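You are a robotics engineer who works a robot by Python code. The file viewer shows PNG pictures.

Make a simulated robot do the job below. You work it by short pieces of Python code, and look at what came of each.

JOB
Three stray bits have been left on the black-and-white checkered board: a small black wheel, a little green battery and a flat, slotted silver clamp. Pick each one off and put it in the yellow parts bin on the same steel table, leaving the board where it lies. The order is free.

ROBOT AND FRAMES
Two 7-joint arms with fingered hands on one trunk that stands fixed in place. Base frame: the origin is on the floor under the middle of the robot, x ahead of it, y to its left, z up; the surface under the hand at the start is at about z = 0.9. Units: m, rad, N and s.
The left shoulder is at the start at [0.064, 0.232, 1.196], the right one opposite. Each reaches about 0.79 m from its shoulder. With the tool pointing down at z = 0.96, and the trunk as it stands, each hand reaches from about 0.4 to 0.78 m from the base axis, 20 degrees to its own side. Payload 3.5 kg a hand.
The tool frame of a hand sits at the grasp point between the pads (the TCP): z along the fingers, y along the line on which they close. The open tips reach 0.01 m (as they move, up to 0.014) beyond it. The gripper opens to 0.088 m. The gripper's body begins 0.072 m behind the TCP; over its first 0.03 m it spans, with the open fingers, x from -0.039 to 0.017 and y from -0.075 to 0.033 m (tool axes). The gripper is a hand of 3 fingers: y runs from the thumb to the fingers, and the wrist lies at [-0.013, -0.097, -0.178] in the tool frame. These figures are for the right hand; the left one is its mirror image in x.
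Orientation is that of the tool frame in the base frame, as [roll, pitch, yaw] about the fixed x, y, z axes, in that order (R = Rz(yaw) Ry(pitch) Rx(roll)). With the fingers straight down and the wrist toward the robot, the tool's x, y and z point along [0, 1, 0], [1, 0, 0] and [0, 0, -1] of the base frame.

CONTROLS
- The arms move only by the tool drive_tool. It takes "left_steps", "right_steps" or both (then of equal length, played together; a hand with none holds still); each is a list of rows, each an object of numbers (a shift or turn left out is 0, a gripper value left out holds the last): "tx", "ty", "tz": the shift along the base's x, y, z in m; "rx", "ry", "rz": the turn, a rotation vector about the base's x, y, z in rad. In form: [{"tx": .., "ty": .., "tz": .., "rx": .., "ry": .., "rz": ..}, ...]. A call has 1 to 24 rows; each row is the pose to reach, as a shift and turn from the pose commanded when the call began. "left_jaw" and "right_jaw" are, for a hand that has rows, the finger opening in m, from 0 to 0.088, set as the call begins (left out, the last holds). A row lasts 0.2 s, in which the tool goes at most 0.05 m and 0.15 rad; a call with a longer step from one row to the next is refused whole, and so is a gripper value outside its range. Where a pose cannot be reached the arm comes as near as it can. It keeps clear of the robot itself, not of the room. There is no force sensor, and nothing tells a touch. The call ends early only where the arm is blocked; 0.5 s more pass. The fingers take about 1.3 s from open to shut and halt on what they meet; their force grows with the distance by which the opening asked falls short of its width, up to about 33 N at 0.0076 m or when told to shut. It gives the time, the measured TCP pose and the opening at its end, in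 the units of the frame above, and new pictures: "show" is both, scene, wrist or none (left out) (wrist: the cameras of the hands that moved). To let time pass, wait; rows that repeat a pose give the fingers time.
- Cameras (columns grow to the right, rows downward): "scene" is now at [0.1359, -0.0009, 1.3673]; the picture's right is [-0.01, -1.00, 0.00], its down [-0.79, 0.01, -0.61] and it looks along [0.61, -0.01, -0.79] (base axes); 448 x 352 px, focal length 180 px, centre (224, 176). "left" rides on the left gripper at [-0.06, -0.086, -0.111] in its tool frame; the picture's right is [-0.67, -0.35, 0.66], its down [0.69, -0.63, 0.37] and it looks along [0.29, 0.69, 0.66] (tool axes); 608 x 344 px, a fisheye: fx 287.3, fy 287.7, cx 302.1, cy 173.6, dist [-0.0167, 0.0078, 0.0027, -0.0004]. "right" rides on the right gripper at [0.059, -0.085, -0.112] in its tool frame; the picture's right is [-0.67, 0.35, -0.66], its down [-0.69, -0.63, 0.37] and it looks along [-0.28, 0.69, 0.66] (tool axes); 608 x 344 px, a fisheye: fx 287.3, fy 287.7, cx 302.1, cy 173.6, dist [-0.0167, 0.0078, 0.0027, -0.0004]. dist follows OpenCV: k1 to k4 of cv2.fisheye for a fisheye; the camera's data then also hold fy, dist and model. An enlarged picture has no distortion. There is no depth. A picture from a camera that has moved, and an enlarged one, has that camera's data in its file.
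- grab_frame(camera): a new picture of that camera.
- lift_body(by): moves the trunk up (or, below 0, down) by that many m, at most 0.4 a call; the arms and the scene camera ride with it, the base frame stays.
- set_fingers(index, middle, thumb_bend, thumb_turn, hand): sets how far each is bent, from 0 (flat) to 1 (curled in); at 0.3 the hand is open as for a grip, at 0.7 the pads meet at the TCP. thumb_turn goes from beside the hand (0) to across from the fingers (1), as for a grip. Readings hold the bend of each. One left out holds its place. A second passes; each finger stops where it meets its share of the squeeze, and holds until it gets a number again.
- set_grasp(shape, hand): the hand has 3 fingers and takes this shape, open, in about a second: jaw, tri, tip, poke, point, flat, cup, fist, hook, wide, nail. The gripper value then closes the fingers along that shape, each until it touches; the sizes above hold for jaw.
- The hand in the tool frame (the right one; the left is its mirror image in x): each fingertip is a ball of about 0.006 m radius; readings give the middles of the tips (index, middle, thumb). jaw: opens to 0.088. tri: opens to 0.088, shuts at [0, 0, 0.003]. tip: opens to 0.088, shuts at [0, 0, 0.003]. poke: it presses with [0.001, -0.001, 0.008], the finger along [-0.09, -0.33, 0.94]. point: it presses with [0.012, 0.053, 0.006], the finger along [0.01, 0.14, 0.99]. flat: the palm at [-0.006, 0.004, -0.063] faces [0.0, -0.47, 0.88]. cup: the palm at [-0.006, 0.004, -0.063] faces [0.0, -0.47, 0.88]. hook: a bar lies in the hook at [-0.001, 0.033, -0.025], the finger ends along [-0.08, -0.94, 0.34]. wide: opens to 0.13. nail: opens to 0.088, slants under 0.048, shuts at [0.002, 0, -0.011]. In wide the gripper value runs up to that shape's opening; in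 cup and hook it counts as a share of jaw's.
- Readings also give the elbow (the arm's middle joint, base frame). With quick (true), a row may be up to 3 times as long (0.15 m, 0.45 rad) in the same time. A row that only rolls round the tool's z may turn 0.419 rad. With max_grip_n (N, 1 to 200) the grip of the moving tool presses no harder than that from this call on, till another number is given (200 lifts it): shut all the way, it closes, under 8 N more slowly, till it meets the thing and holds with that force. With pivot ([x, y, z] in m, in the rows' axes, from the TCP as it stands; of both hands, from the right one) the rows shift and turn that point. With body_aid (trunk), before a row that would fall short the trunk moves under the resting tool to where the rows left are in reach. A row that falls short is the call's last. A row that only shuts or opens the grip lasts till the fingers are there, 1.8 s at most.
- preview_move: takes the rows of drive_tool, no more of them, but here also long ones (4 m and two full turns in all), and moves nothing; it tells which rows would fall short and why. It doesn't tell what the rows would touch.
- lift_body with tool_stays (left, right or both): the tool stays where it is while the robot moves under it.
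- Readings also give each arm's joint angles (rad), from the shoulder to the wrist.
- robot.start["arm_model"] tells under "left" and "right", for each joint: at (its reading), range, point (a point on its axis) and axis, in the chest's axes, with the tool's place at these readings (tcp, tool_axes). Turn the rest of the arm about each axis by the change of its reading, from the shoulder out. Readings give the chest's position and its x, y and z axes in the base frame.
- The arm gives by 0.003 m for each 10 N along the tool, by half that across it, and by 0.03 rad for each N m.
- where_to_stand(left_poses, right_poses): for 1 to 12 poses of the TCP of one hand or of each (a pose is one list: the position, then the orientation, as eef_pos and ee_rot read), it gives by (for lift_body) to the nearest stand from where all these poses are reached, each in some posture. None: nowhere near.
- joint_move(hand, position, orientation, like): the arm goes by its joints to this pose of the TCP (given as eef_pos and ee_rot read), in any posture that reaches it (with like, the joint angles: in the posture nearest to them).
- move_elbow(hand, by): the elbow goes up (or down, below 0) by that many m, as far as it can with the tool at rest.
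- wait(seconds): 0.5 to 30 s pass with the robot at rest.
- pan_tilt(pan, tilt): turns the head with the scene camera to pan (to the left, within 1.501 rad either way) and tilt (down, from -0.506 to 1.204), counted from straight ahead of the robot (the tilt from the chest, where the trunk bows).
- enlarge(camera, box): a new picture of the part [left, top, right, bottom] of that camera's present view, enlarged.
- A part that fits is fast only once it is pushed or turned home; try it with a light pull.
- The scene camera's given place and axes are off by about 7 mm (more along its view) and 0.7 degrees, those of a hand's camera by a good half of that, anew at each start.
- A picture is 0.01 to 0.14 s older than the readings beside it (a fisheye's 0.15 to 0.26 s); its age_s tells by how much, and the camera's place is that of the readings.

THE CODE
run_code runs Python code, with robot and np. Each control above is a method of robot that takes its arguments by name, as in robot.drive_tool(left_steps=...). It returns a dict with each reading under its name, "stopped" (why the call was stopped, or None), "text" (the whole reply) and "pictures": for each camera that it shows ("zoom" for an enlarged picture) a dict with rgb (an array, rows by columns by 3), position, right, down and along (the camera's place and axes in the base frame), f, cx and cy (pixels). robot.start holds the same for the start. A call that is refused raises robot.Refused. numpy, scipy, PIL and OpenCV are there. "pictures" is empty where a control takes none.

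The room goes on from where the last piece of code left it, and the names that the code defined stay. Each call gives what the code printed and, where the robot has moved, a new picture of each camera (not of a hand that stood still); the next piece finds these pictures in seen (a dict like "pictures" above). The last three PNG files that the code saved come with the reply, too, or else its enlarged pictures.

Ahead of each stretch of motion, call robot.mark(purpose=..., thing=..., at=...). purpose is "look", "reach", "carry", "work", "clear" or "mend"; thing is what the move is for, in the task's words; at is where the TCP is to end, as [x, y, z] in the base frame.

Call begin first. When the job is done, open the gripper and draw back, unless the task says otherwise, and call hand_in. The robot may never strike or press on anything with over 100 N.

Request:
begin()

```text
The code runs in /workdir/runs/start0.
t: 0.0
left_eef_pos: [0.3817, 0.2317, 1.3103]
left_ee_rot: [-3.141, 0.003, 1.57]
left_opening: 0.0876
left_shape: jaw
left_bend: [0.3, 0.3, 0.3, 0.97]
left_fingertips: [[-0.0048, 0.0488, 0.0016], [0.0093, 0.0504, 0.0033], [-0.0001, -0.0504, 0.001]]
left_joint angles: [2.061, 1.503, -0.941, 2.002, 2.578, -2.231, 1.827]
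left_elbow: [0.1863, 0.4705, 1.3342]
right_eef_pos: [0.476, -0.1669, 1.2327]
right_ee_rot: [-3.139, 0.001, 1.571]
right_opening: 0.0878
right_shape: jaw
right_bend: [0.3, 0.3, 0.3, 0.97]
right_fingertips: [[0.0048, 0.0488, 0.0019], [-0.0086, 0.05, 0.0019], [0.0004, -0.0502, 0.001]]
right_joint angles: [1.991, 1.258, -1.182, 1.922, -2.204, 1.883, -2.615]
right_elbow: [0.2546, -0.4263, 1.3291]
trunk travel left (down, up): [-0.25, 0.205]
chest position: [0.0068, 0.0003, 1.1746]
chest axes: [[0.9935, -0.0002, -0.1142], [0.0002, 1.0, -0.0002], [0.1142, 0.0002, 0.9935]]
head pan, tilt: [-0.014, 0.803]
at 0 s; pictures: scene, right, left
```

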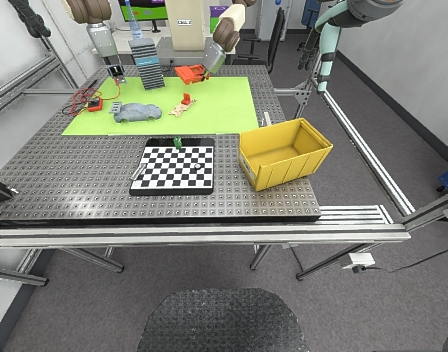

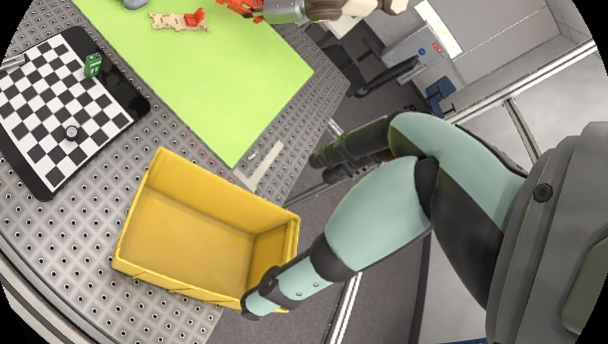

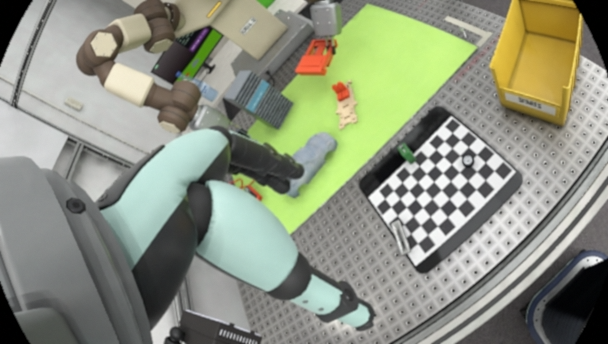

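```python
import os, json
from PIL import Image
S=robot.start
print(S.keys())
for k,v in S['pictures'].items():
    print(k,{a:(b if a!='rgb' else b.shape) for a,b in v.items()})
print(S['arm_model'])
z1=robot.enlarge(camera='scene',box=[120,125,230,205])
z2=robot.enlarge(camera='right',box=[0,20,160,200])
z3=robot.enlarge(camera='left',box=[350,100,530,280])
for z in (z1,z2,z3):
    print({a:(b if a!='rgb' else b.shape) for a,b in z['pictures']['zoom'].items()})
print(z1['text'])
```

```text
dict_keys(['stopped', 'text', 't', 'left_eef_pos', 'left_ee_rot', 'left_opening', 'left_shape', 'left_bend', 'left_fingertips', 'left_joint angles', 'left_elbow', 'right_eef_pos', 'right_ee_rot', 'right_opening', 'right_shape', 'right_bend', 'right_fingertips', 'right_joint angles', 'right_elbow', 'trunk travel left (down, up)', 'chest position', 'chest axes', 'head pan, tilt', 'pictures', 'arm_model'])
scene {'position': array([ 1.3590e-01, -9.0000e-04,  1.3673e+00]), 'right': array([-0.014 , -0.9999,  0.0018]), 'down': array([-0.7935,  0.01  , -0.6085]), 'along': array([ 0.6084, -0.01  , -0.7936]), 'f': 179.6, 'cx': 224.0, 'cy': 176.0, 'age_s': 0.03, 'rgb': (352, 448, 3)}
right {'position': array([ 0.3909, -0.1072,  1.3456]), 'right': array([ 0.3511, -0.6702,  0.6539]), 'down': array([-0.6302, -0.6857, -0.3644]), 'along': array([ 0.6926, -0.2842, -0.663 ]), 'f': 287.3, 'cx': 302.1, 'cy': 173.6, 'fy': 287.7, 'dist': array([-0.0167,  0.0078,  0.0027, -0.0004]), 'model': 'fisheye', 'age_s': 0.214, 'rgb': (344, 608, 3)}
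left {'position': array([0.2958, 0.1748, 1.4229]), 'right': array([-0.3489, -0.6714, -0.6538]), 'down': array([-0.6305,  0.6843, -0.3662]), 'along': array([ 0.6933,  0.2844, -0.6622]), 'f': 287.3, 'cx': 302.1, 'cy': 173.6, 'fy': 287.7, 'dist': array([-0.0167,  0.0078,  0.0027, -0.0004]), 'model': 'fisheye', 'age_s': 0.23, 'rgb': (344, 608, 3)}
{'left': {'at': [2.06054, 1.5029, -0.94108, 2.00189, 2.5775, -2.22983, 1.82649], 'range': [[-1.15192, 2.96706], [-0.40143, 2.56563], [-2.56563, 2.56563], [0.03491, 2.51327], [-2.86234, 2.86234], [-2.86234, 2.86234], [-3.00197, 3.00197]], 'point': [[0.0369, 0.1727, 0.001], [0.0544, 0.2315, 0.029], [0.083, 0.3075, 0.0686], [0.1608, 0.4693, 0.1827], [0.1938, 0.4082, 0.2489], [0.2364, 0.2452, 0.3458], [0.2743, 0.2451, 0.306]], 'axis': [[0.0008, -0.9553, -0.2958], [-0.4726, -0.261, 0.8418], [-0.3162, -0.8413, -0.4384], [0.8664, -0.0678, -0.4947], [-0.219, 0.8387, -0.4986], [-0.9513, 0.219, -0.2169], [-0.6906, 0.0005, 0.7233]], 'slides': [False, False, False, False, False, False, False], 'tcp': [0.3533, 0.2324, 0.1804], 'tool_axes': [[0.0001, 1.0, -0.0006], [0.9932, 0.0, 0.1162], [0.1162, -0.0006, -0.9932]]}, 'right': {'at': [1.9916, 1.25768, -1.18229, 1.92091, -2.20348, 1.88269, -2.61398], 'range': [[-1.15192, 2.96706], [-0.40143, 2.56563], [-2.56563, 2.56563], [0.03491, 2.51327], [-2.86234, 2.86234], [-2.86234, 2.86234], [-3.00197, 3.00197]], 'point': [[0.0369, -0.1733, 0.0009], [0.055, -0.2324, 0.0277], [0.1024, -0.2967, 0.07], [0.2283, -0.4265, 0.182], [0.2773, -0.3562, 0.2251], [0.3401, -0.1805, 0.2797], [0.378, -0.1805, 0.2399]], 'axis': [[-0.0007, -0.9554, 0.2953], [0.4107, -0.2695, -0.871], [0.524, -0.712, 0.4674], [-0.6627, 0.0038, 0.7488], [0.3227, 0.9038, 0.281], [0.0289, 0.749, -0.662], [0.6897, 0.0012, -0.7241]], 'slides': [False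, False, False, False, False, False, False], 'tcp': [0.4567, -0.1676, 0.1142], 'tool_axes': [[-0.0005, 1.0, 0.0011], [0.9934, 0.0004, 0.115], [0.115, 0.0012, -0.9934]]}}
{'position': array([ 1.3590e-01, -9.0000e-04,  1.3673e+00]), 'right': array([-0.014 , -0.9999,  0.0018]), 'down': array([-0.7935,  0.01  , -0.6085]), 'along': array([ 0.6084, -0.01  , -0.7936]), 'f': 731.4, 'cx': 423.6, 'cy': 220.8, 'age_s': 0.03, 'rgb': (352, 448, 3)}
{'position': array([ 0.3909, -0.1072,  1.3456]), 'right': array([ 0.3511, -0.6702,  0.6539]), 'down': array([-0.6302, -0.6857, -0.3644]), 'along': array([ 0.6926, -0.2842, -0.663 ]), 'f': 264.3, 'cx': 566.6, 'cy': 566.6, 'age_s': 0.214, 'rgb': (608, 608, 3)}
{'position': array([0.2958, 0.1748, 1.4229]), 'right': array([-0.3489, -0.6714, -0.6538]), 'down': array([-0.6305,  0.6843, -0.3662]), 'along': array([ 0.6933,  0.2844, -0.6622]), 'f': 652.8, 'cx': -110.2, 'cy': 248.0, 'age_s': 0.23, 'rgb': (608, 608, 3)}
4.07 times; it has an f, cx and cy of its own
at 0 s; pictures: 002_zoom.png, 003_zoom.png, 004_zoom.png
```

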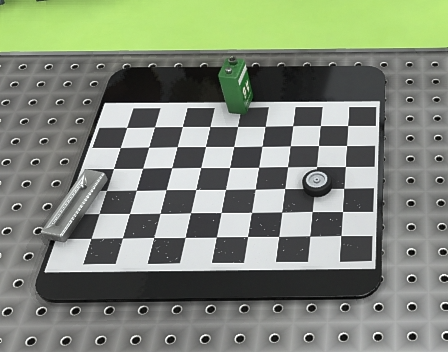

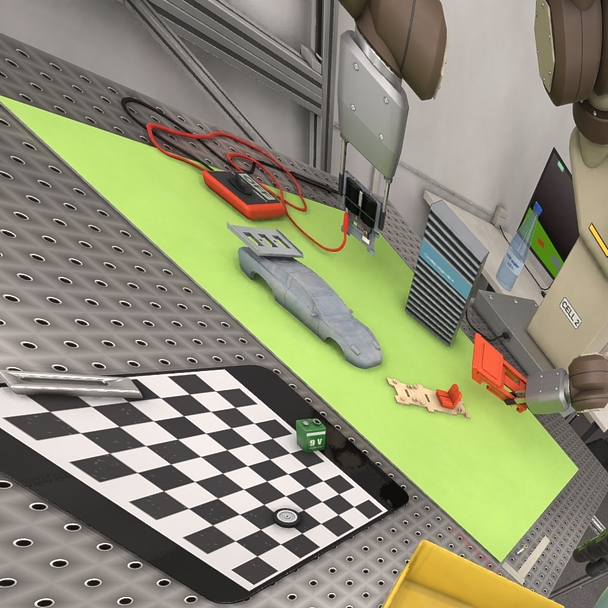

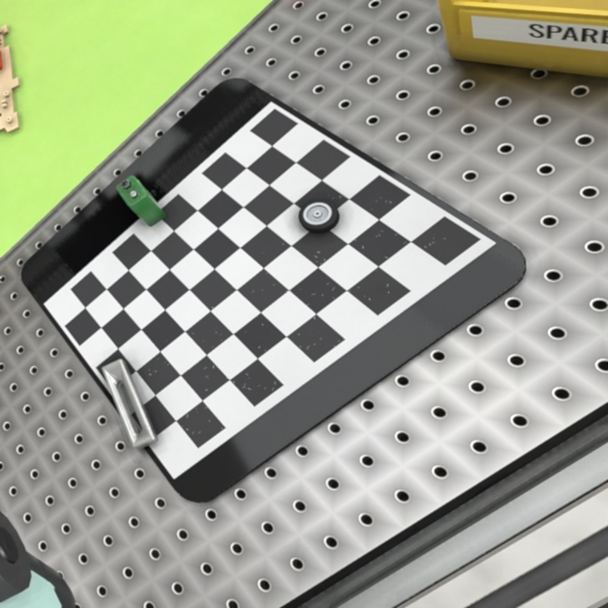

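```python
import cv2
def ray(p,u,v):
    x=(u-p['cx'])/p['f']; y=(v-p['cy'])/p.get('fy',p['f'])
    if p.get('model')=='fisheye':
        td=np.hypot(x,y); k=p['dist']; t=td
        for _ in range(20):
            t=td/(1+k[0]*t**2+k[1]*t**4+k[2]*t**6+k[3]*t**8)
        s=np.sin(t)/max(td,1e-9)
        d=x*s*p['right']+y*s*p['down']+np.cos(t)*p['along']
    else:
        d=x*p['right']+y*p['down']+p['along']
    return np.array(p['position']),d/np.linalg.norm(d)
def proj(p,P):
    q=np.array(P)-p['position']; x,y,z=q@p['right'],q@p['down'],q@p['along']
    if p.get('model')=='fisheye':
        r=np.hypot(x,y); t=np.arctan2(r,z); k=p['dist']
        td=t*(1+k[0]*t**2+k[1]*t**4+k[2]*t**6+k[3]*t**8)
        return np.array([p['cx']+p['f']*td*x/r,p['cy']+p['fy']*td*y/r])
    return np.array([p['cx']+p['f']*x/z,p['cy']+p['f']*y/z])
def onz(p,u,v,z):
    o,d=ray(p,u,v); return o+d*(z-o[2])/d[2]
def tri(rs):
    A=np.zeros((3,3));b=np.zeros(3)
    for o,d in rs:
        M=np.eye(3)-np.outer(d,d);A+=M;b+=M@o
    P=np.linalg.solve(A,b)
    return P,[round(float(np.linalg.norm(np.cross(P-o,d))),4) for o,d in rs]
def Z(cam,box): return robot.enlarge(camera=cam,box=[int(b) for b in box])['pictures']['zoom']
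def save(p,name,s=2):
    im=Image.fromarray(np.asarray(p['rgb']).astype('uint8'))
    im=im.resize((int(im.width*s),int(im.height*s)),Image.LANCZOS); im.save(name)
np.set_printoptions(precision=4,suppress=True)
zs,zr,zl=[z['pictures']['zoom'] for z in (z1,z2,z3)]
pts={'wheel':((317,179),(288,516),(318,213)),'batt_top':((233,63),(311,425),(130,187))}
for k,(a,b,c) in pts.items():
    print(k,tri([ray(zs,*a),ray(zr,*b),ray(zl,*c)]))
a=Z('scene',[125,150,165,190]); b=Z('scene',[160,130,200,160]); c=Z('scene',[180,150,220,182])
save(a,'a.png');save(b,'b.png');save(c,'c.png')
```

```text
wheel (array([0.5406, 0.0823, 0.9014]), [0.0016, 0.0039, 0.0025])
batt_top (array([0.6435, 0.1605, 0.9398]), [0.0016, 0.0023, 0.0007])
at 0 s; pictures: a.png, b.png, c.png
```

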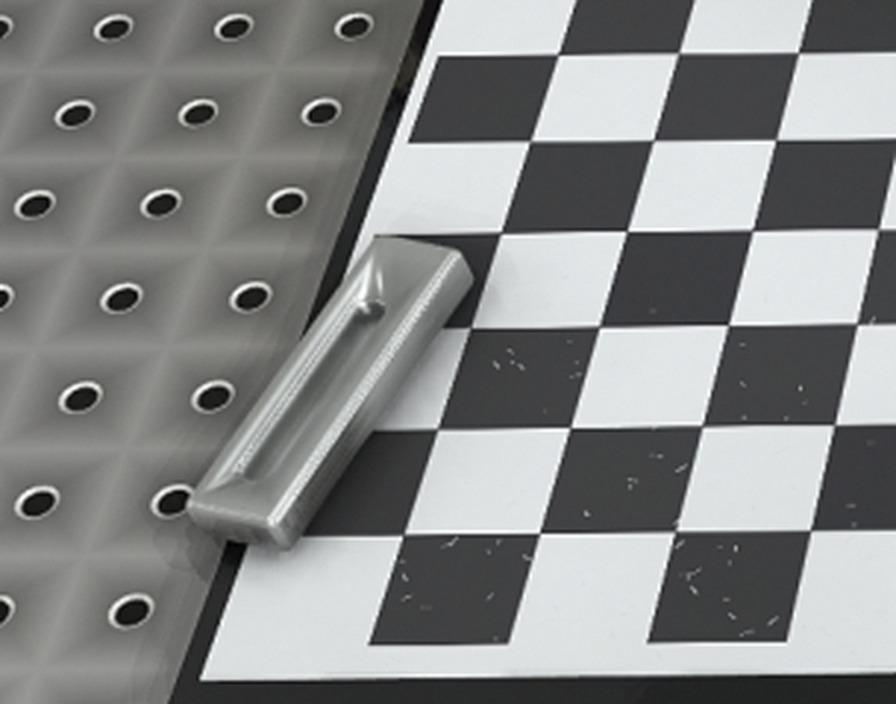

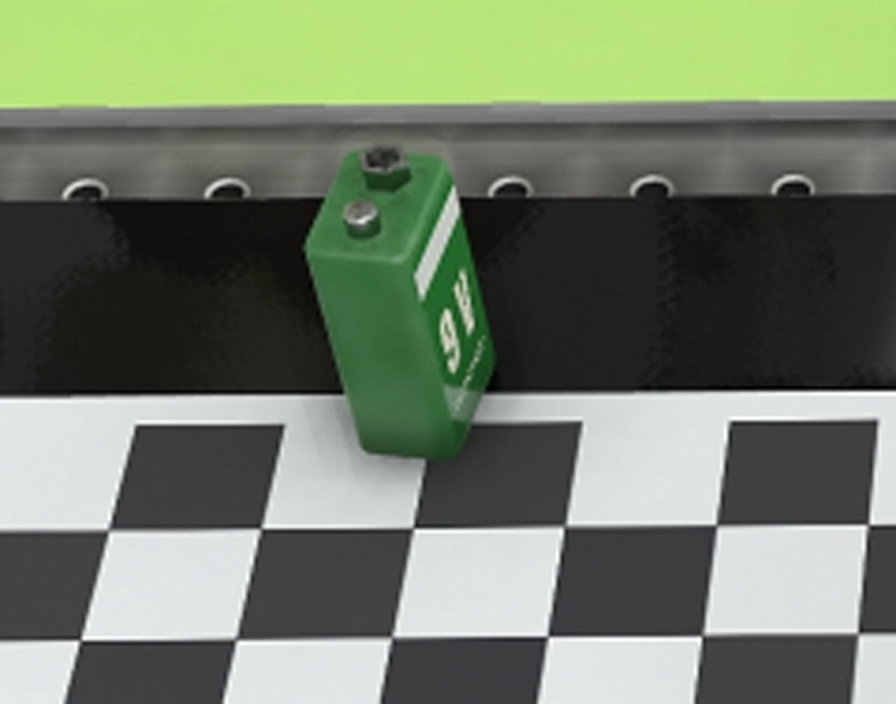

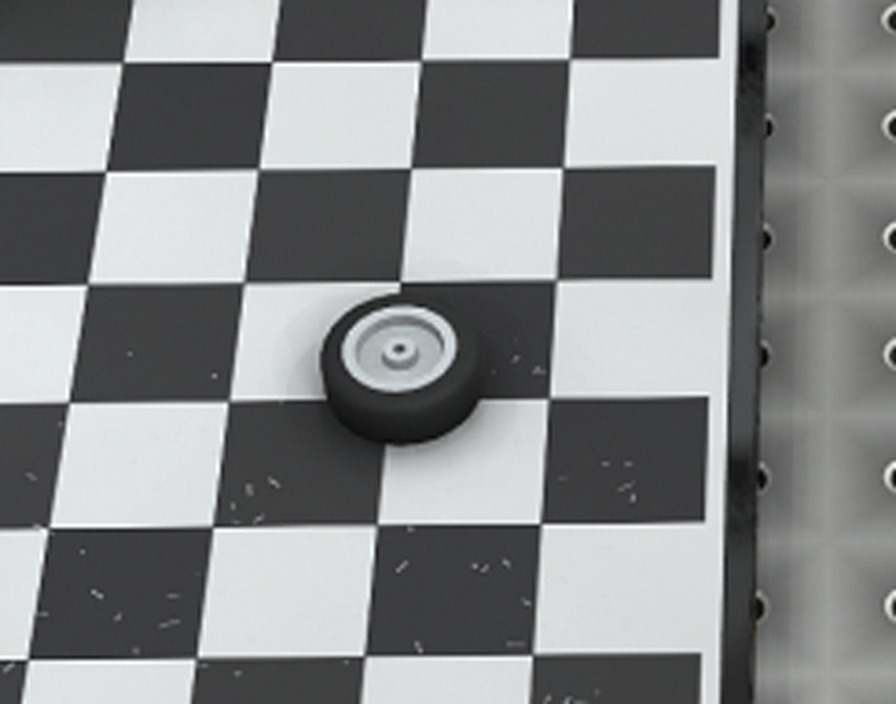

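```python
zb=Z('scene',[225,105,345,200]); save(zb,'a.png')
zr2=Z('right',[0,20,150,205]); 
zl2=Z('left',[355,100,530,280])
zr3=Z('right',[100,130,320,330]); save(zr3,'b.png',1.5)
zl3=Z('left',[470,0,608,140]); save(zl3,'c.png',1.5)
for p in (zb,zr2,zl2,zr3,zl3): print(p['f'],p['cx'],p['cy'],p['along'])
```

```text
665.5 -2.0 263.1 [ 0.6084 -0.01   -0.7936]
260.9 559.3 559.3 [ 0.6926 -0.2842 -0.663 ]
665.8 -124.5 247.0 [ 0.6933  0.2844 -0.6622]
575.1 567.8 137.9 [ 0.6926 -0.2842 -0.663 ]
302.3 -40.6 648.2 [ 0.6933  0.2844 -0.6622]
at 0 s; pictures: a.png, b.png, c.png
```

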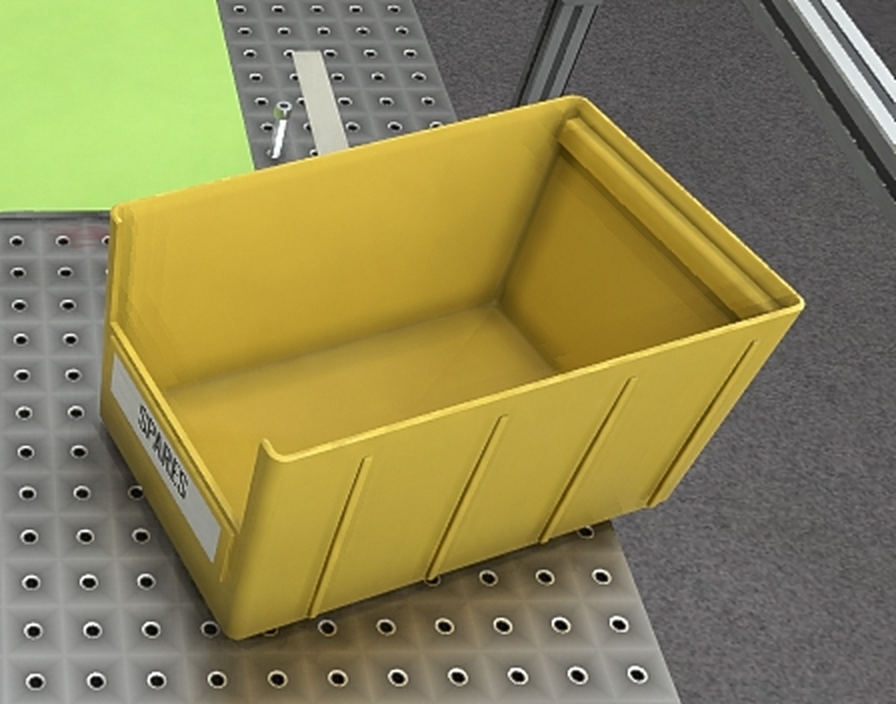

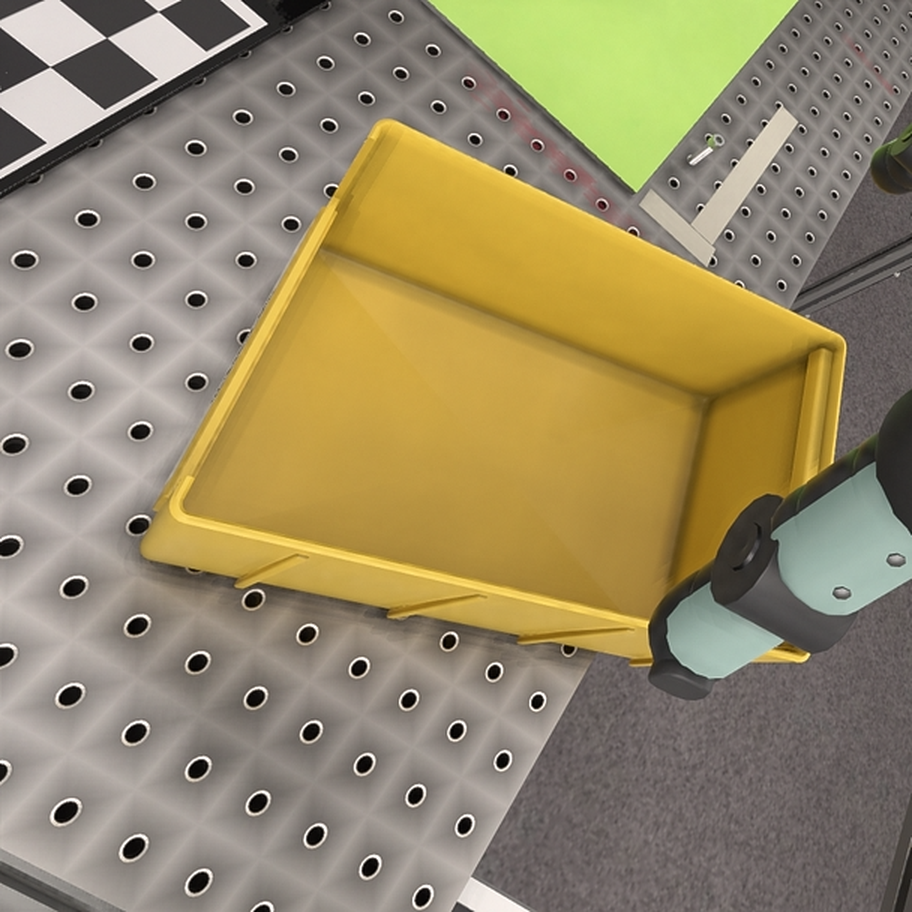

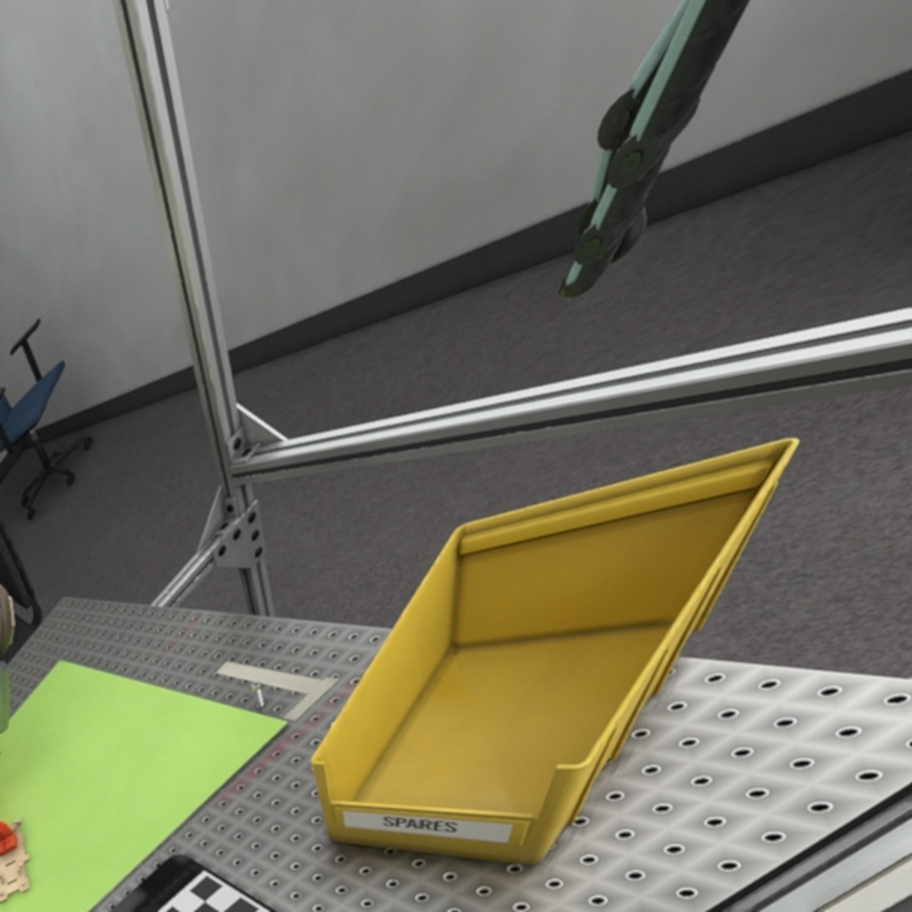

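```python
from scipy.optimize import least_squares
from scipy.spatial.transform import Rotation as Rot
IJ=np.array([(i,j) for i in range(1,10) for j in range(1,7)],float)
def refine(p,guess,win=5):
    g=cv2.cvtColor(np.asarray(p['rgb']).astype('uint8'),cv2.COLOR_RGB2GRAY)
    c=np.array(guess,np.float32).reshape(-1,1,2).copy()
    H,W=g.shape
    ok=(c[:,0,0]>win+2)&(c[:,0,0]<W-win-2)&(c[:,0,1]>win+2)&(c[:,0,1]<H-win-2)
    out=np.full((len(c),2),np.nan)
    cc=cv2.cornerSubPix(g,c[ok].copy(),(win,win),(-1,-1),(3,60,0.001))
    out[ok]=cc[:,0]
    return out
def corners(p,ij,uv,win=5):
    H,_=cv2.findHomography(np.array(ij,float),np.array(uv,float))
    for it in range(3):
        g=cv2.perspectiveTransform(IJ.reshape(-1,1,2),H)[:,0]
        c=refine(p,g,win); ok=~np.isnan(c[:,0])
        H,m=cv2.findHomography(IJ[ok],c[ok],cv2.RANSAC,1.0)
    g=cv2.perspectiveTransform(IJ.reshape(-1,1,2),H)[:,0]
    e=np.linalg.norm(g-c,axis=1); ok=e<0.7
    print('n',ok.sum(),'rms',np.sqrt(np.mean(e[ok]**2)))
    return IJ[ok],c[ok]+0.5
cs=corners(zs,[(1,1),(9,1),(1,6),(9,6)],[(93,239),(342,237),(127,127),(349,126)])
cl=corners(zl,[(1,1),(9,1),(1,6),(9,6)],[(176,423),(412,241),(85,309),(272,147)])
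cr=corners(zr,[(1,1),(9,1),(1,6),(9,6),(10,0),(1,0)],[(46,413),(255,556),(215,391),(355,506),(254,586),(4,418)],4)
ims=[]
for p,c in ((zs,cs),(zl,cl),(zr,cr)):
    im=np.asarray(p['rgb']).astype('uint8').copy()
    for q in c[1]: cv2.circle(im,(int(q[0]),int(q[1])),2,(255,0,0),-1)
    ims.append(im)
Image.fromarray(ims[2]).save('a.png')
def bp(b,ij):
    x0,y0,z0,th,s=b
    ex=np.array([np.cos(th),np.sin(th),0]); ey=np.array([np.sin(th),-np.cos(th),0])
    ij=np.atleast_2d(ij)
    return np.array([x0,y0,z0])+s*(ij[:,1:2]*ex+ij[:,0:1]*ey)
def adj(p,d):
    q=dict(p); R=np.array([p['right'],p['down'],p['along']]).T
    U,_,Vt=np.linalg.svd(R);R=U@Vt
    q['position']=p['position']+R@d[:3]; R2=R@Rot.from_rotvec(d[3:]).as_matrix()
    q['right'],q['down'],q['along']=R2.T; return q
def projN(p,P): return np.array([proj(p,x) for x in P])
def res(x):
    b=x[:5]; r=[]
    for k,(p,c,sp,sr) in enumerate(((zs,cs,.004,.007),(zl,cl,.0025,.005),(zr,cr,.0025,.005))):
        d=x[5+6*k:11+6*k]
        r+=list(((projN(adj(p,d),bp(b,c[0]))-c[1])/0.3).ravel())
        r+=list(d[:3]/sp)+list(d[3:]/sr)
    return np.array(r)
x0=np.r_[0.46,0.29,0.895,0,0.025,np.zeros(18)]
sol=least_squares(res,x0,x_scale=0.01)
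print(sol.x[:5],sol.x[5:].reshape(3,6),sol.cost, np.sqrt(np.diag(np.linalg.inv(sol.jac.T@sol.jac)))[:5])
```

```text
n 53 rms 0.19785860343277756
n 53 rms 0.10311739179958686
n 53 rms 0.09381464375526478
[0.4612 0.2812 0.9054 0.0011 0.0249] [[-0.0019 -0.0054 -0.008   0.0057  0.0065 -0.0006]
 [-0.0016 -0.0027  0.0005  0.0049  0.0004 -0.0056]
 [-0.0043  0.0036  0.002   0.0113  0.002   0.0028]] 29.96668724407492 [0.0025 0.0032 0.0053 0.0031 0.0003]
at 0 s; pictures: a.png
```

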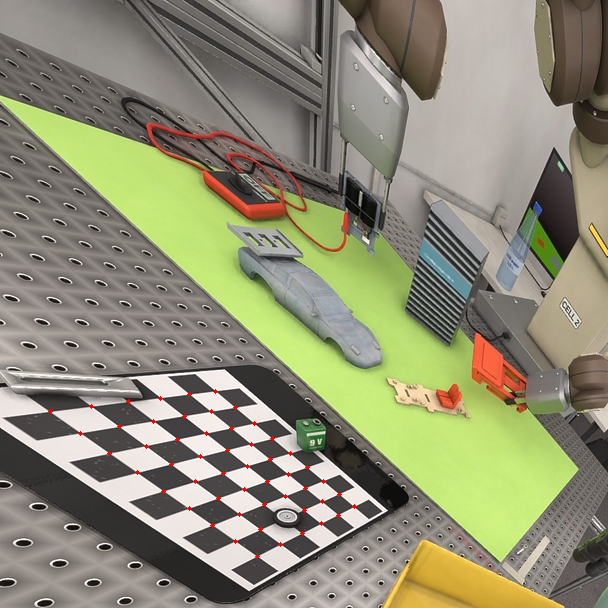

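```python
D={'scene':sol.x[5:11],'left':sol.x[11:17],'right':sol.x[17:23]}
B=sol.x[:5]
def ZA(cam,P,half):
    p=robot.grab_frame(camera=cam)['pictures'][cam]
    u,v=proj(adj(p,D[cam]),P)
    H,W=p['rgb'].shape[:2]
    z=Z(cam,[max(0,u-half),max(0,v-half),min(W,u+half),min(H,v+half)])
    return z
def mont(ps,name,s=1.0):
    H=max(p['rgb'].shape[0] for p in ps)
    ims=[np.pad(np.asarray(p['rgb']).astype('uint8'),((0,H-p['rgb'].shape[0]),(0,608-p['rgb'].shape[1]),(0,0))) for p in ps]
    Image.fromarray(np.hstack(ims)).save(name)
cl_l=ZA('left',[0.525,0.27,0.91],25); cl_r=ZA('right',[0.525,0.27,0.91],25)
ba_l=ZA('left',[0.64,0.16,0.925],20); ba_r=ZA('right',[0.64,0.16,0.925],20)
wh_l=ZA('left',[0.54,0.083,0.91],18); wh_r=ZA('right',[0.54,0.083,0.91],18)
mont([cl_l,cl_r],'a.png');mont([ba_l,ba_r],'b.png');mont([wh_l,wh_r],'c.png')
cl_s,ba_s,wh_s=a,b,c
print(type(a),type(b),type(c))
```

```text
<class 'dict'> <class 'dict'> <class 'tuple'>
at 0 s; pictures: a.png, b.png, c.png
```

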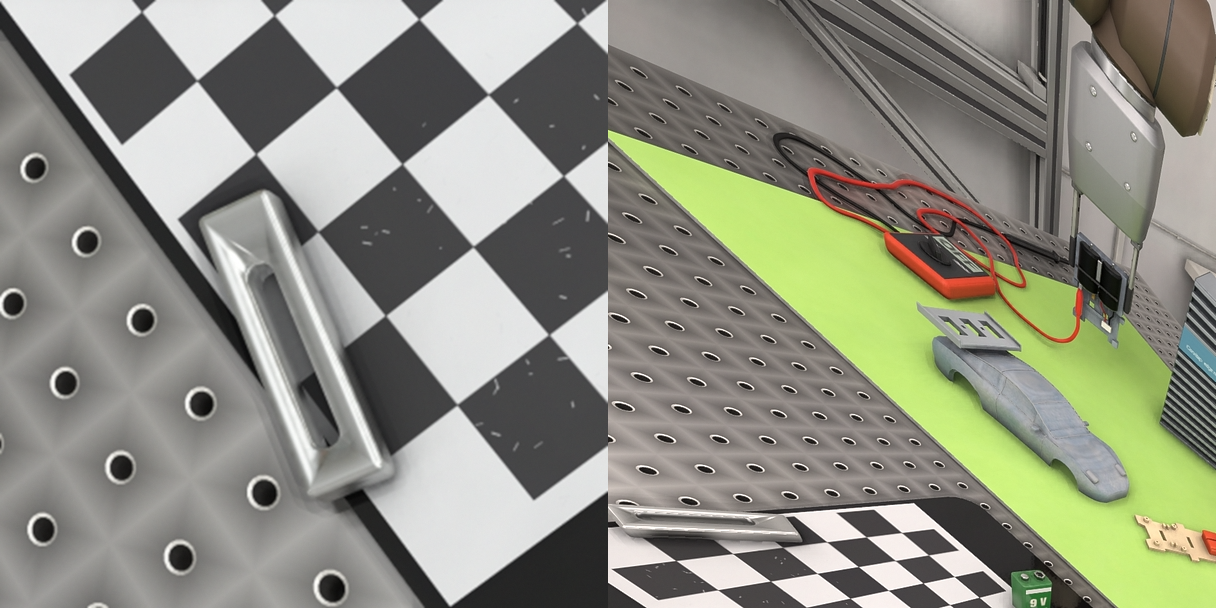

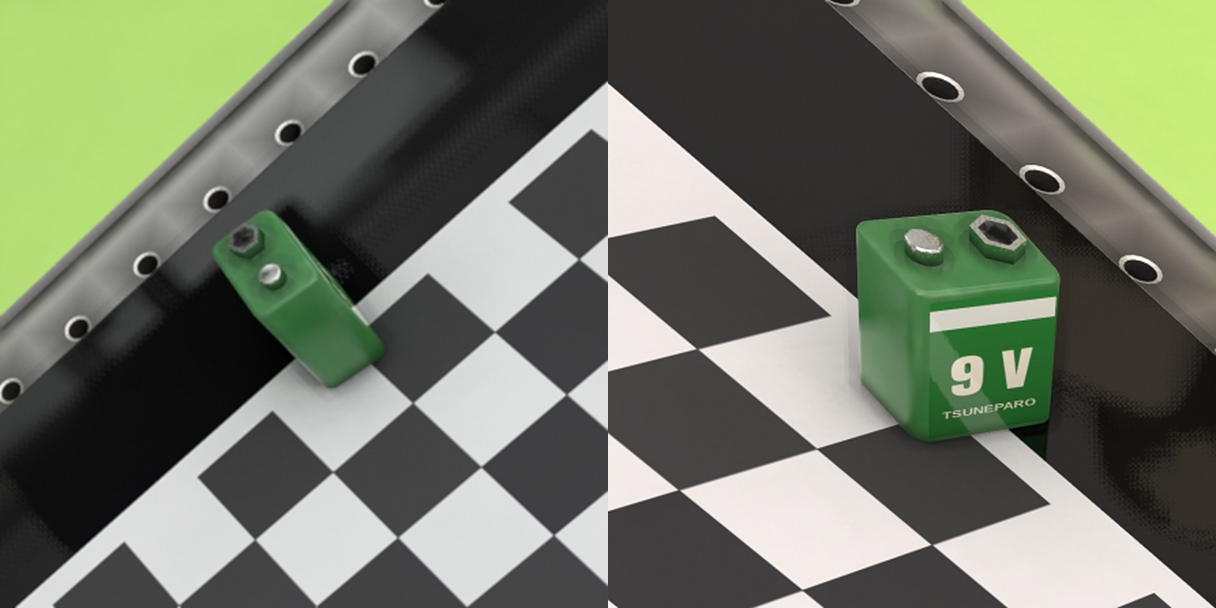

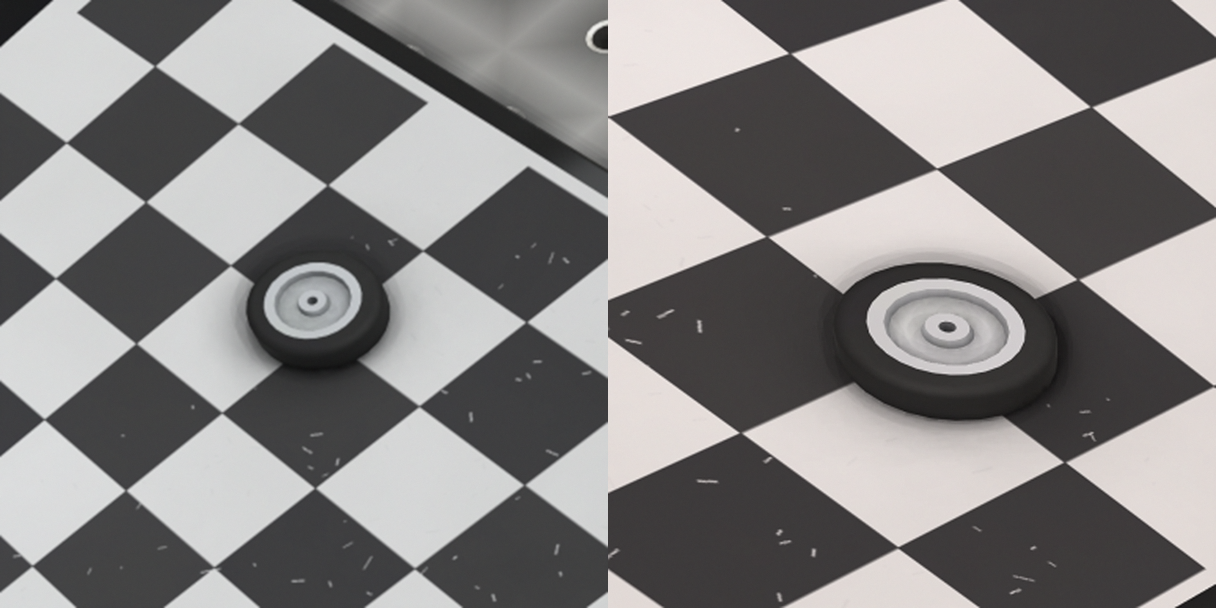

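```python
wh_s=Z('scene',[180,150,220,182])
A=lambda p,c: adj(p,D[c])
def T(*obs):
    return tri([ray(A(p,c),u,v) for p,c,u,v in obs])
print('wheel hub',T((wh_s,'scene',399/2,348/2),(wh_l,'left',312.5,300.5),(wh_r,'right',947-608,327)))
zb0=B[2]
for nm,(p,c,pp) in {'wheel s':(wh_s,'scene',[(321/2,365/2),(483/2,368/2)]),'wheel l':(wh_l,'left',[(247,310),(390,310)])}.items():
    q=[onz(A(p,c),u,v,zb0+0.005) for u,v in pp]; print(nm,q,np.linalg.norm(q[0]-q[1]))
print('batt +',T((ba_s,'scene',360/2,214/2),(ba_l,'left',270,273),(ba_r,'right',924-608,243)))
print('batt -',T((ba_s,'scene',383/2,159/2),(ba_l,'left',243,238),(ba_r,'right',998-608,232)))
print('batt top nl',T((ba_s,'scene',305/2,250/2),(ba_l,'left',261,313),(ba_r,'right',858-608,224)))
print('batt top nr',T((ba_s,'scene',408/2,260/2),(ba_l,'left',314,268),(ba_r,'right',917-608,295)))
print('batt top fr',T((ba_s,'scene',448/2,158/2),(ba_l,'left',270,209),(ba_r,'right',1060-608,270)))
print('batt top fl',T((ba_s,'scene',348/2,150/2),(ba_l,'left',212,248),(ba_r,'right',1000-608,208)))
print('batt bottom',onz(A(ba_s,'scene'),362/2,452/2,zb0),onz(A(ba_s,'scene'),458/2,460/2,zb0),onz(A(ba_s,'scene'),496/2,368/2,zb0))
print('clamp fl',T((cl_s,'scene',376/2,238/2),(cl_l,'left',200,218)))
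print('clamp fr',T((cl_s,'scene',458/2,252/2),(cl_l,'left',266,190)))
print('clamp nl',T((cl_s,'scene',192/2,505/2),(cl_l,'left',308,487)))
print('clamp nr',T((cl_s,'scene',275/2,525/2),(cl_l,'left',385,462)))
for u,v in [(474,280),(290,548),(190,520)]: print('clamp base',onz(A(cl_s,'scene'),u/2,v/2,zb0))
for u,v in [(281,197),(396,474),(315,502)]: print('clamp base l',onz(A(cl_l,'left'),u,v,zb0))
# bin
print('bin far-front',T((zb,'scene',116/2,208/2),(zr3,'right',383/1.5,121/1.5),(zl3,'left',314/1.5,762/1.5)))
print('bin near-front',T((zb,'scene',279/2,460/2),(zr3,'right',174/1.5,515/1.5),(zl3,'left',586/1.5,767/1.5)))
print('bin far-back',T((zb,'scene',580/2,97/2),(zr3,'right',843/1.5,339/1.5),(zl3,'left',458/1.5,527/1.5)))
print('bin near-back',T((zb,'scene',803/2,304/2),(zr3,'right',808/1.5,660/1.5),(zl3,'left',797/1.5,439/1.5)))
print('bin floor far back',T((zb,'scene',497/2,303/2),(zr3,'right',706/1.5,401/1.5),(zl3,'left',455/1.5,645/1.5)))
print('bin lip far',T((zb,'scene',113/2,324/2),(zr3,'right',333/1.5,201/1.5),(zl3,'left',333/1.5,803/1.5)))
print('bin base near front',T((zb,'scene',236/2,639/2),(zr3,'right',143/1.5,556/1.5),(zl3,'left',541/1.5,863/1.5)))
```

```text
wheel hub (array([0.5384, 0.0799, 0.9153]), [0.0002, 0.0001, 0.0001])
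wheel s [array([0.5391, 0.0924, 0.9104]), array([0.5382, 0.0672, 0.9104])] 0.025214820873628696
wheel l [array([0.5484, 0.0883, 0.9104]), array([0.5287, 0.0715, 0.9104])] 0.02589415742786257
batt + (array([0.6335, 0.1594, 0.9529]), [0.0002, 0.0003, 0.0001])
batt - (array([0.6463, 0.1577, 0.9533]), [0.0003, 0.0002, 0.0002])
batt top nl (array([0.6286, 0.1676, 0.9501]), [0.0005, 0.0006, 0.0])
batt top nr (array([0.6262, 0.1517, 0.9505]), [0.0009, 0.0017, 0.001])
batt top fr (array([0.6499, 0.1485, 0.9508]), [0.0006, 0.0005, 0.0011])
batt top fl (array([0.6528, 0.1645, 0.95  ]), [0.0004, 0.0003, 0.0002])
batt bottom [0.6288 0.168  0.9054] [0.6268 0.1518 0.9054] [0.6491 0.1482 0.9054]
clamp fl (array([0.5529, 0.2755, 0.9137]), [0.0006, 0.0006])
clamp fr (array([0.5478, 0.2584, 0.9145]), [0.0001, 0.0001])
clamp nl (array([0.4889, 0.2928, 0.912 ]), [0.0005, 0.0005])
clamp nr (array([0.4825, 0.2751, 0.9141]), [0.0004, 0.0004])
clamp base [0.5484 0.2586 0.9054]
clamp base [0.4834 0.2763 0.9054]
clamp base [0.4901 0.2965 0.9054]
clamp base l [0.5486 0.2581 0.9054]
clamp base l [0.4825 0.2763 0.9054]
clamp base l [0.4882 0.2947 0.9054]
bin far-front (array([ 0.5728, -0.0577,  1.0252]), [0.0009, 0.0008, 0.001])
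bin near-front (array([ 0.4374, -0.1061,  1.0232]), [0.0004, 0.0008, 0.0011])
bin far-back (array([ 0.6524, -0.2736,  1.0233]), [0.0009, 0.001, 0.0005])
bin near-back (array([ 0.5148, -0.3224,  1.0235]), [0.0005, 0.0007, 0.0007])
bin floor far back (array([ 0.6408, -0.2687,  0.9105]), [0.0015, 0.0007, 0.0015])
bin lip far (array([ 0.5635, -0.061 ,  0.9689]), [0.0003, 0.0004, 0.0006])
bin base near front (array([ 0.4404, -0.1089,  0.904 ]), [0.0004, 0.0007, 0.0009])
at 0 s; pictures: 025_zoom.png
```

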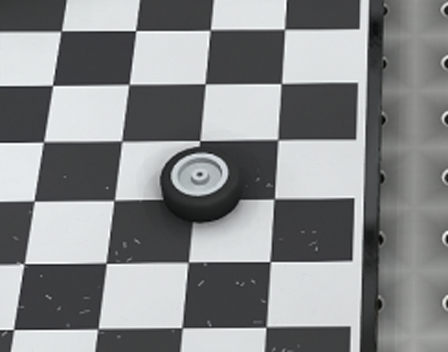

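```python
def Rphi(phi,tilt=0):
    R=Rot.from_euler('xyz',[np.pi,0,np.radians(phi+90)])
    return R*Rot.from_rotvec([0,np.radians(tilt),0])
cmd={'p':np.array(S['left_eef_pos']),'R':Rot.from_euler('xyz',S['left_ee_rot'])}
def row(p,R):
    d=np.array(p)-cmd['p']; r=(R*cmd['R'].inv()).as_rotvec()
    return dict(tx=float(d[0]),ty=float(d[1]),tz=float(d[2]),rx=float(r[0]),ry=float(r[1]),rz=float(r[2]))
def prev(poses):
    r=robot.preview_move(left_steps=[row(p,Rphi(*np.atleast_1d(f))) for p,f in poses]); print(r['text']); return r
bat=np.array([0.6395,0.158,0.935]); whl=np.array([0.5384,0.0799,0.915]); clp=np.array([0.518,0.2765,0.915])
up=lambda p,z: np.array([p[0],p[1],z])
bf=np.array([0.505,-0.082,0]); bu=np.array([0.342,-0.940,0]); bv=np.array([0.940,0.342,0])
binp=lambda a,l,z: up(bf+a*bu+l*bv,z)
print(binp(.11,0,.94),binp(.06,0,.92))
print('A');prev([(up(bat,1.02),-7.5),(bat,-7.5),(up(bat,1.03),-7.5),(binp(.02,0,1.03),-85),(binp(.11,0,1.02),-85),(binp(.11,0,.94),-85)])
print('B');prev([(up(bat,1.02),-97.5),(bat,-97.5),(up(bat,1.03),-97.5),(binp(.02,0,1.03),-85),(binp(.11,0,1.02),-85),(binp(.11,0,.94),-85)])
print('C');prev([(up(whl,1.0),-85),(whl,-85),(up(clp,1.0),-105),(clp,-105),(binp(.06,0,1.02),-85),(binp(.06,0,.92),-85)])
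```

```text
[ 0.5426 -0.1854  0.94  ] [ 0.5255 -0.1384  0.92  ]
A
every row is in reach
left fingertips at the last pose, as now bent (base frame): [[0.54, -0.234, 0.94], [0.554, -0.233, 0.939], [0.537, -0.135, 0.941]]
B
left hand would fall short: row 1, 2, 3 (row 1: the arm is stretched; short by 0.007 m and 0.035 rad; another posture of the arm reaches the last pose; with body_aid the robot looks for a place from which the rows are in reach)
left fingertips at the last pose, as now bent (base frame): [[0.54, -0.234, 0.94], [0.554, -0.233, 0.939], [0.537, -0.135, 0.941]]
C
every row is in reach
left fingertips at the last pose, as now bent (base frame): [[0.523, -0.187, 0.92], [0.537, -0.186, 0.919], [0.52, -0.088, 0.921]]
at 0 s; pictures: scene
```

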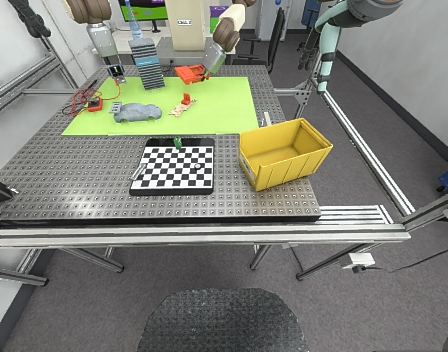

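```python
from scipy.spatial.transform import Slerp
from scipy.interpolate import PchipInterpolator
def plan(wps,vmax=0.04,wmax=0.12,rad=0.03,nmin=3):
    """wps: list of (p,R). Corners are rounded; speed eases in and out."""
    P=[cmd['p']]+[np.array(w[0],float) for w in wps]; Rs=[cmd['R']]+[w[1] for w in wps]
    pts=[(P[0],0.0)]
    for k in range(1,len(P)-1):
        a=P[k]-P[k-1]; b=P[k+1]-P[k]; la,lb=np.linalg.norm(a),np.linalg.norm(b)
        r=min(rad,la*0.5,lb*0.5)
        for t in np.linspace(0,1,15):
            q=(1-t)**2*(P[k]-a/la*r)+2*t*(1-t)*P[k]+t*t*(P[k]+b/lb*r)
            u=(1-t)**2*(k-r/la)+2*t*(1-t)*k+t*t*(k+r/lb)
            pts.append((q,u))
    pts.append((P[-1],len(P)-1.0))
    Q=np.array([q for q,u in pts]); U=np.array([u for q,u in pts])
    sl=Slerp(np.arange(len(P)),Rot.concatenate(Rs))
    RR=sl(np.clip(U,0,len(P)-1))
    dc=np.maximum(np.linalg.norm(np.diff(Q,axis=0),axis=1)/vmax,(RR[1:]*RR[:-1].inv()).magnitude()/wmax)+1e-9
    C=np.r_[0,np.cumsum(dc)]
    n=nmin
    while True:
        w=np.array([min(1,(i+0.7)/2.5,(n-i-0.3)/3.0) for i in range(n)]); s=np.cumsum(w)/w.sum()*C[-1]
        if np.max(np.diff(np.r_[0,s]))<=1.0: break
        n+=1
    out=[(np.array([np.interp(x,C,Q[:,k]) for k in range(3)]),sl(np.clip(np.interp(x,C,U),0,len(P)-1))) for x in s]
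    return out
log=[]
def run(poses,**kw):
    r=robot.drive_tool(left_steps=[row(p,R) for p,R in poses],**kw)
    cmd['p'],cmd['R']=poses[-1]
    log.append(r)
    e=np.array(r['left_eef_pos'])-cmd['p']; er=(Rot.from_euler('xyz',r['left_ee_rot'])*cmd['R'].inv()).as_rotvec()
    print('rows',len(poses),'t',r['t'],'stopped',r['stopped'],'pos',r['left_eef_pos'],'err',e,er,'open',r['left_opening'])
    print(' tips',r['left_fingertips'],'elbow',r['left_elbow'],'q',r['left_joint angles'])
    return r
pre=up(bat,1.0)
ps=plan([(up(bat,1.07)+[-0.015,0.004,0],Rphi(-7.5)),(pre,Rphi(-7.5))],rad=0.06)
robot.mark(purpose='reach',thing='little green battery',at=[float(x) for x in bat])
r=run(ps,left_jaw=0.056)
```

```text
rows 13 t 3.7 stopped None pos [0.6372, 0.1603, 1.0027] err [-0.0023  0.0023  0.0027] [ 0.0046 -0.0032  0.0021] open 0.0562
 tips [[-0.005, 0.0338, 0.0028], [0.0088, 0.034, 0.0029], [0.0001, -0.0345, 0.0025]] elbow [0.329, 0.3751, 1.1406] q [1.311, 0.822, -0.942, 1.452, 1.377, -1.468, 1.175]
at 4 s; pictures: scene, left
```

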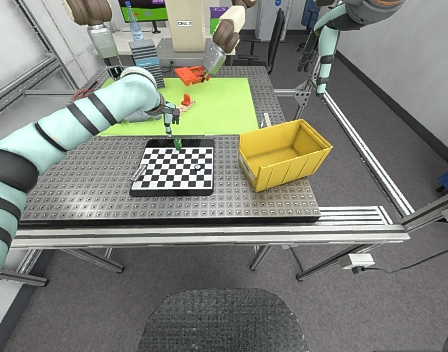

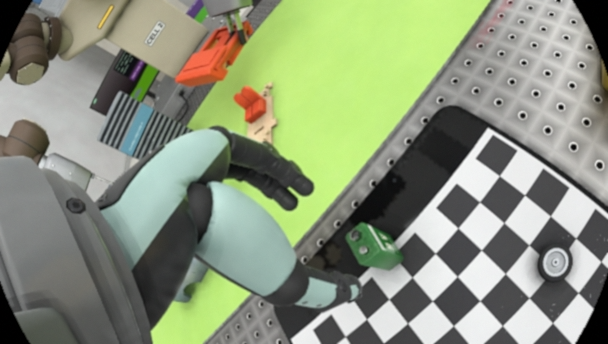

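```python
g=robot.grab_frame(camera='left'); print(g['text']); print(g.keys())
L1=g['pictures']['left']; print(L1['position'],seen['left']['position'])
def auto_corners(p,cam,Bb,win=5,thr=0.6):
    q=adj(p,D[cam]); g=projN(q,bp(Bb,IJ))-0.5
    best=None
    c=refine(p,g,win+3); ok=~np.isnan(c[:,0])
    for it in range(3):
        okk=ok.copy()
        f=lambda d:((projN(adj(q,d),bp(Bb,IJ[okk]))-0.5-c[okk])).ravel()
        s=least_squares(lambda d:np.r_[f(d),d[:3]/0.01,d[3:]/0.02],np.zeros(6),loss='cauchy',f_scale=0.5,x_scale=0.01)
        g=projN(adj(q,s.x),bp(Bb,IJ))-0.5
        c=refine(p,g,win); ok=~np.isnan(c[:,0])
    e=np.linalg.norm(c-g,axis=1); ok=e<thr
    print('n',ok.sum(),'rms',np.sqrt(np.mean(e[ok]**2)),'shift',s.x)
    return IJ[ok],c[ok]+0.5
c1=auto_corners(L1,'left',B)
views=[(zs,cs,'scene'),(zl,cl,'left'),(zr,cr,'right'),(L1,c1,'left')]
def solve(views,s_prior=(0.025,0.002)):
    names=['scene','left','right']; sg={'scene':(.005,.007),'left':(.003,.005),'right':(.003,.005)}
    def res(x):
        b=x[:5]; r=[(b[4]-s_prior[0])/s_prior[1]]
        for k,n in enumerate(names):
            d=x[5+6*k:11+6*k]; r+=list(d[:3]/sg[n][0])+list(d[3:]/sg[n][1])
        for m,(p,c,n) in enumerate(views):
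            k=names.index(n); e=x[23+6*m:29+6*m]
            r+=list(((projN(adj(adj(p,x[5+6*k:11+6*k]),e),bp(b,c[0]))-c[1])/0.3).ravel())
            r+=list(e[:3]/0.0004)+list(e[3:]/0.0015)
        return np.array(r)
    x0=np.r_[B,D['scene'],D['left'],D['right'],np.zeros(6*len(views))]
    s=least_squares(res,x0,x_scale=0.01)
    sd=np.sqrt(np.diag(np.linalg.inv(s.jac.T@s.jac)))
    print('board',s.x[:5].round(5).tolist(),'sd',sd[:5].round(5).tolist(),'cost',s.cost); print(s.x[5:23].reshape(3,6)); print(s.x[23:].reshape(-1,6))
    return s
s2=solve(views)
s3=solve(views,(0.025,0.00002))
zz=Z('scene',[110,55,230,160]); save(zz,'a.png')
zz2=Z('left',[260,150,440,330]); save(zz2,'b.png',1.3)
rr=robot.grab_frame(camera='right')['pictures']['right']; save(rr,'c.png',1.5)
```

```text
taken
dict_keys(['stopped', 'text', 'taken', 'pictures'])
[0.5449 0.1126 1.1129] [0.5449 0.1126 1.1129]
n 26 rms 0.09712977889386963 shift [-0.0002  0.0008 -0.0005 -0.0011  0.001  -0.0002]
board [0.4617, 0.28112, 0.90489, 0.00042, 0.02491] sd [0.00219, 0.0021, 0.00211, 0.00254, 4e-05] cost 29.072175470999568
[[-0.0016 -0.0054 -0.0083  0.0053  0.0067 -0.0001]
 [-0.0016 -0.0025  0.0003  0.005   0.0007 -0.0051]
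 [-0.0038  0.004   0.0021  0.0102  0.0022  0.0032]]
[[-0.     -0.     -0.0001  0.0002  0.0003 -0.    ]
 [-0.0001 -0.0002  0.      0.0009 -0.0002 -0.0003]
 [-0.0001  0.0001  0.      0.0009  0.0002  0.0003]
 [ 0.0001  0.0001 -0.     -0.0004  0.0003 -0.0001]]
board [0.46221, 0.28253, 0.90372, 0.00024, 0.02498] sd [0.00218, 0.00196, 0.00201, 0.00254, 2e-05] cost 30.852808199864732
[[-0.0023 -0.0052 -0.0088  0.0053  0.0067  0.0001]
 [-0.0022 -0.0017  0.0008  0.0057  0.0003 -0.0053]
 [-0.0038  0.0036  0.0021  0.0101  0.0023  0.0033]]
[[-0.     -0.     -0.0001  0.0002  0.0003  0.    ]
 [-0.0002 -0.0001 -0.0003  0.0006 -0.     -0.0001]
 [-0.0001  0.0001  0.      0.0009  0.0002  0.0003]
 [ 0.0002  0.0001  0.0004 -0.0001  0.0001 -0.0004]]
at 4 s; pictures: a.png, b.png, c.png
```

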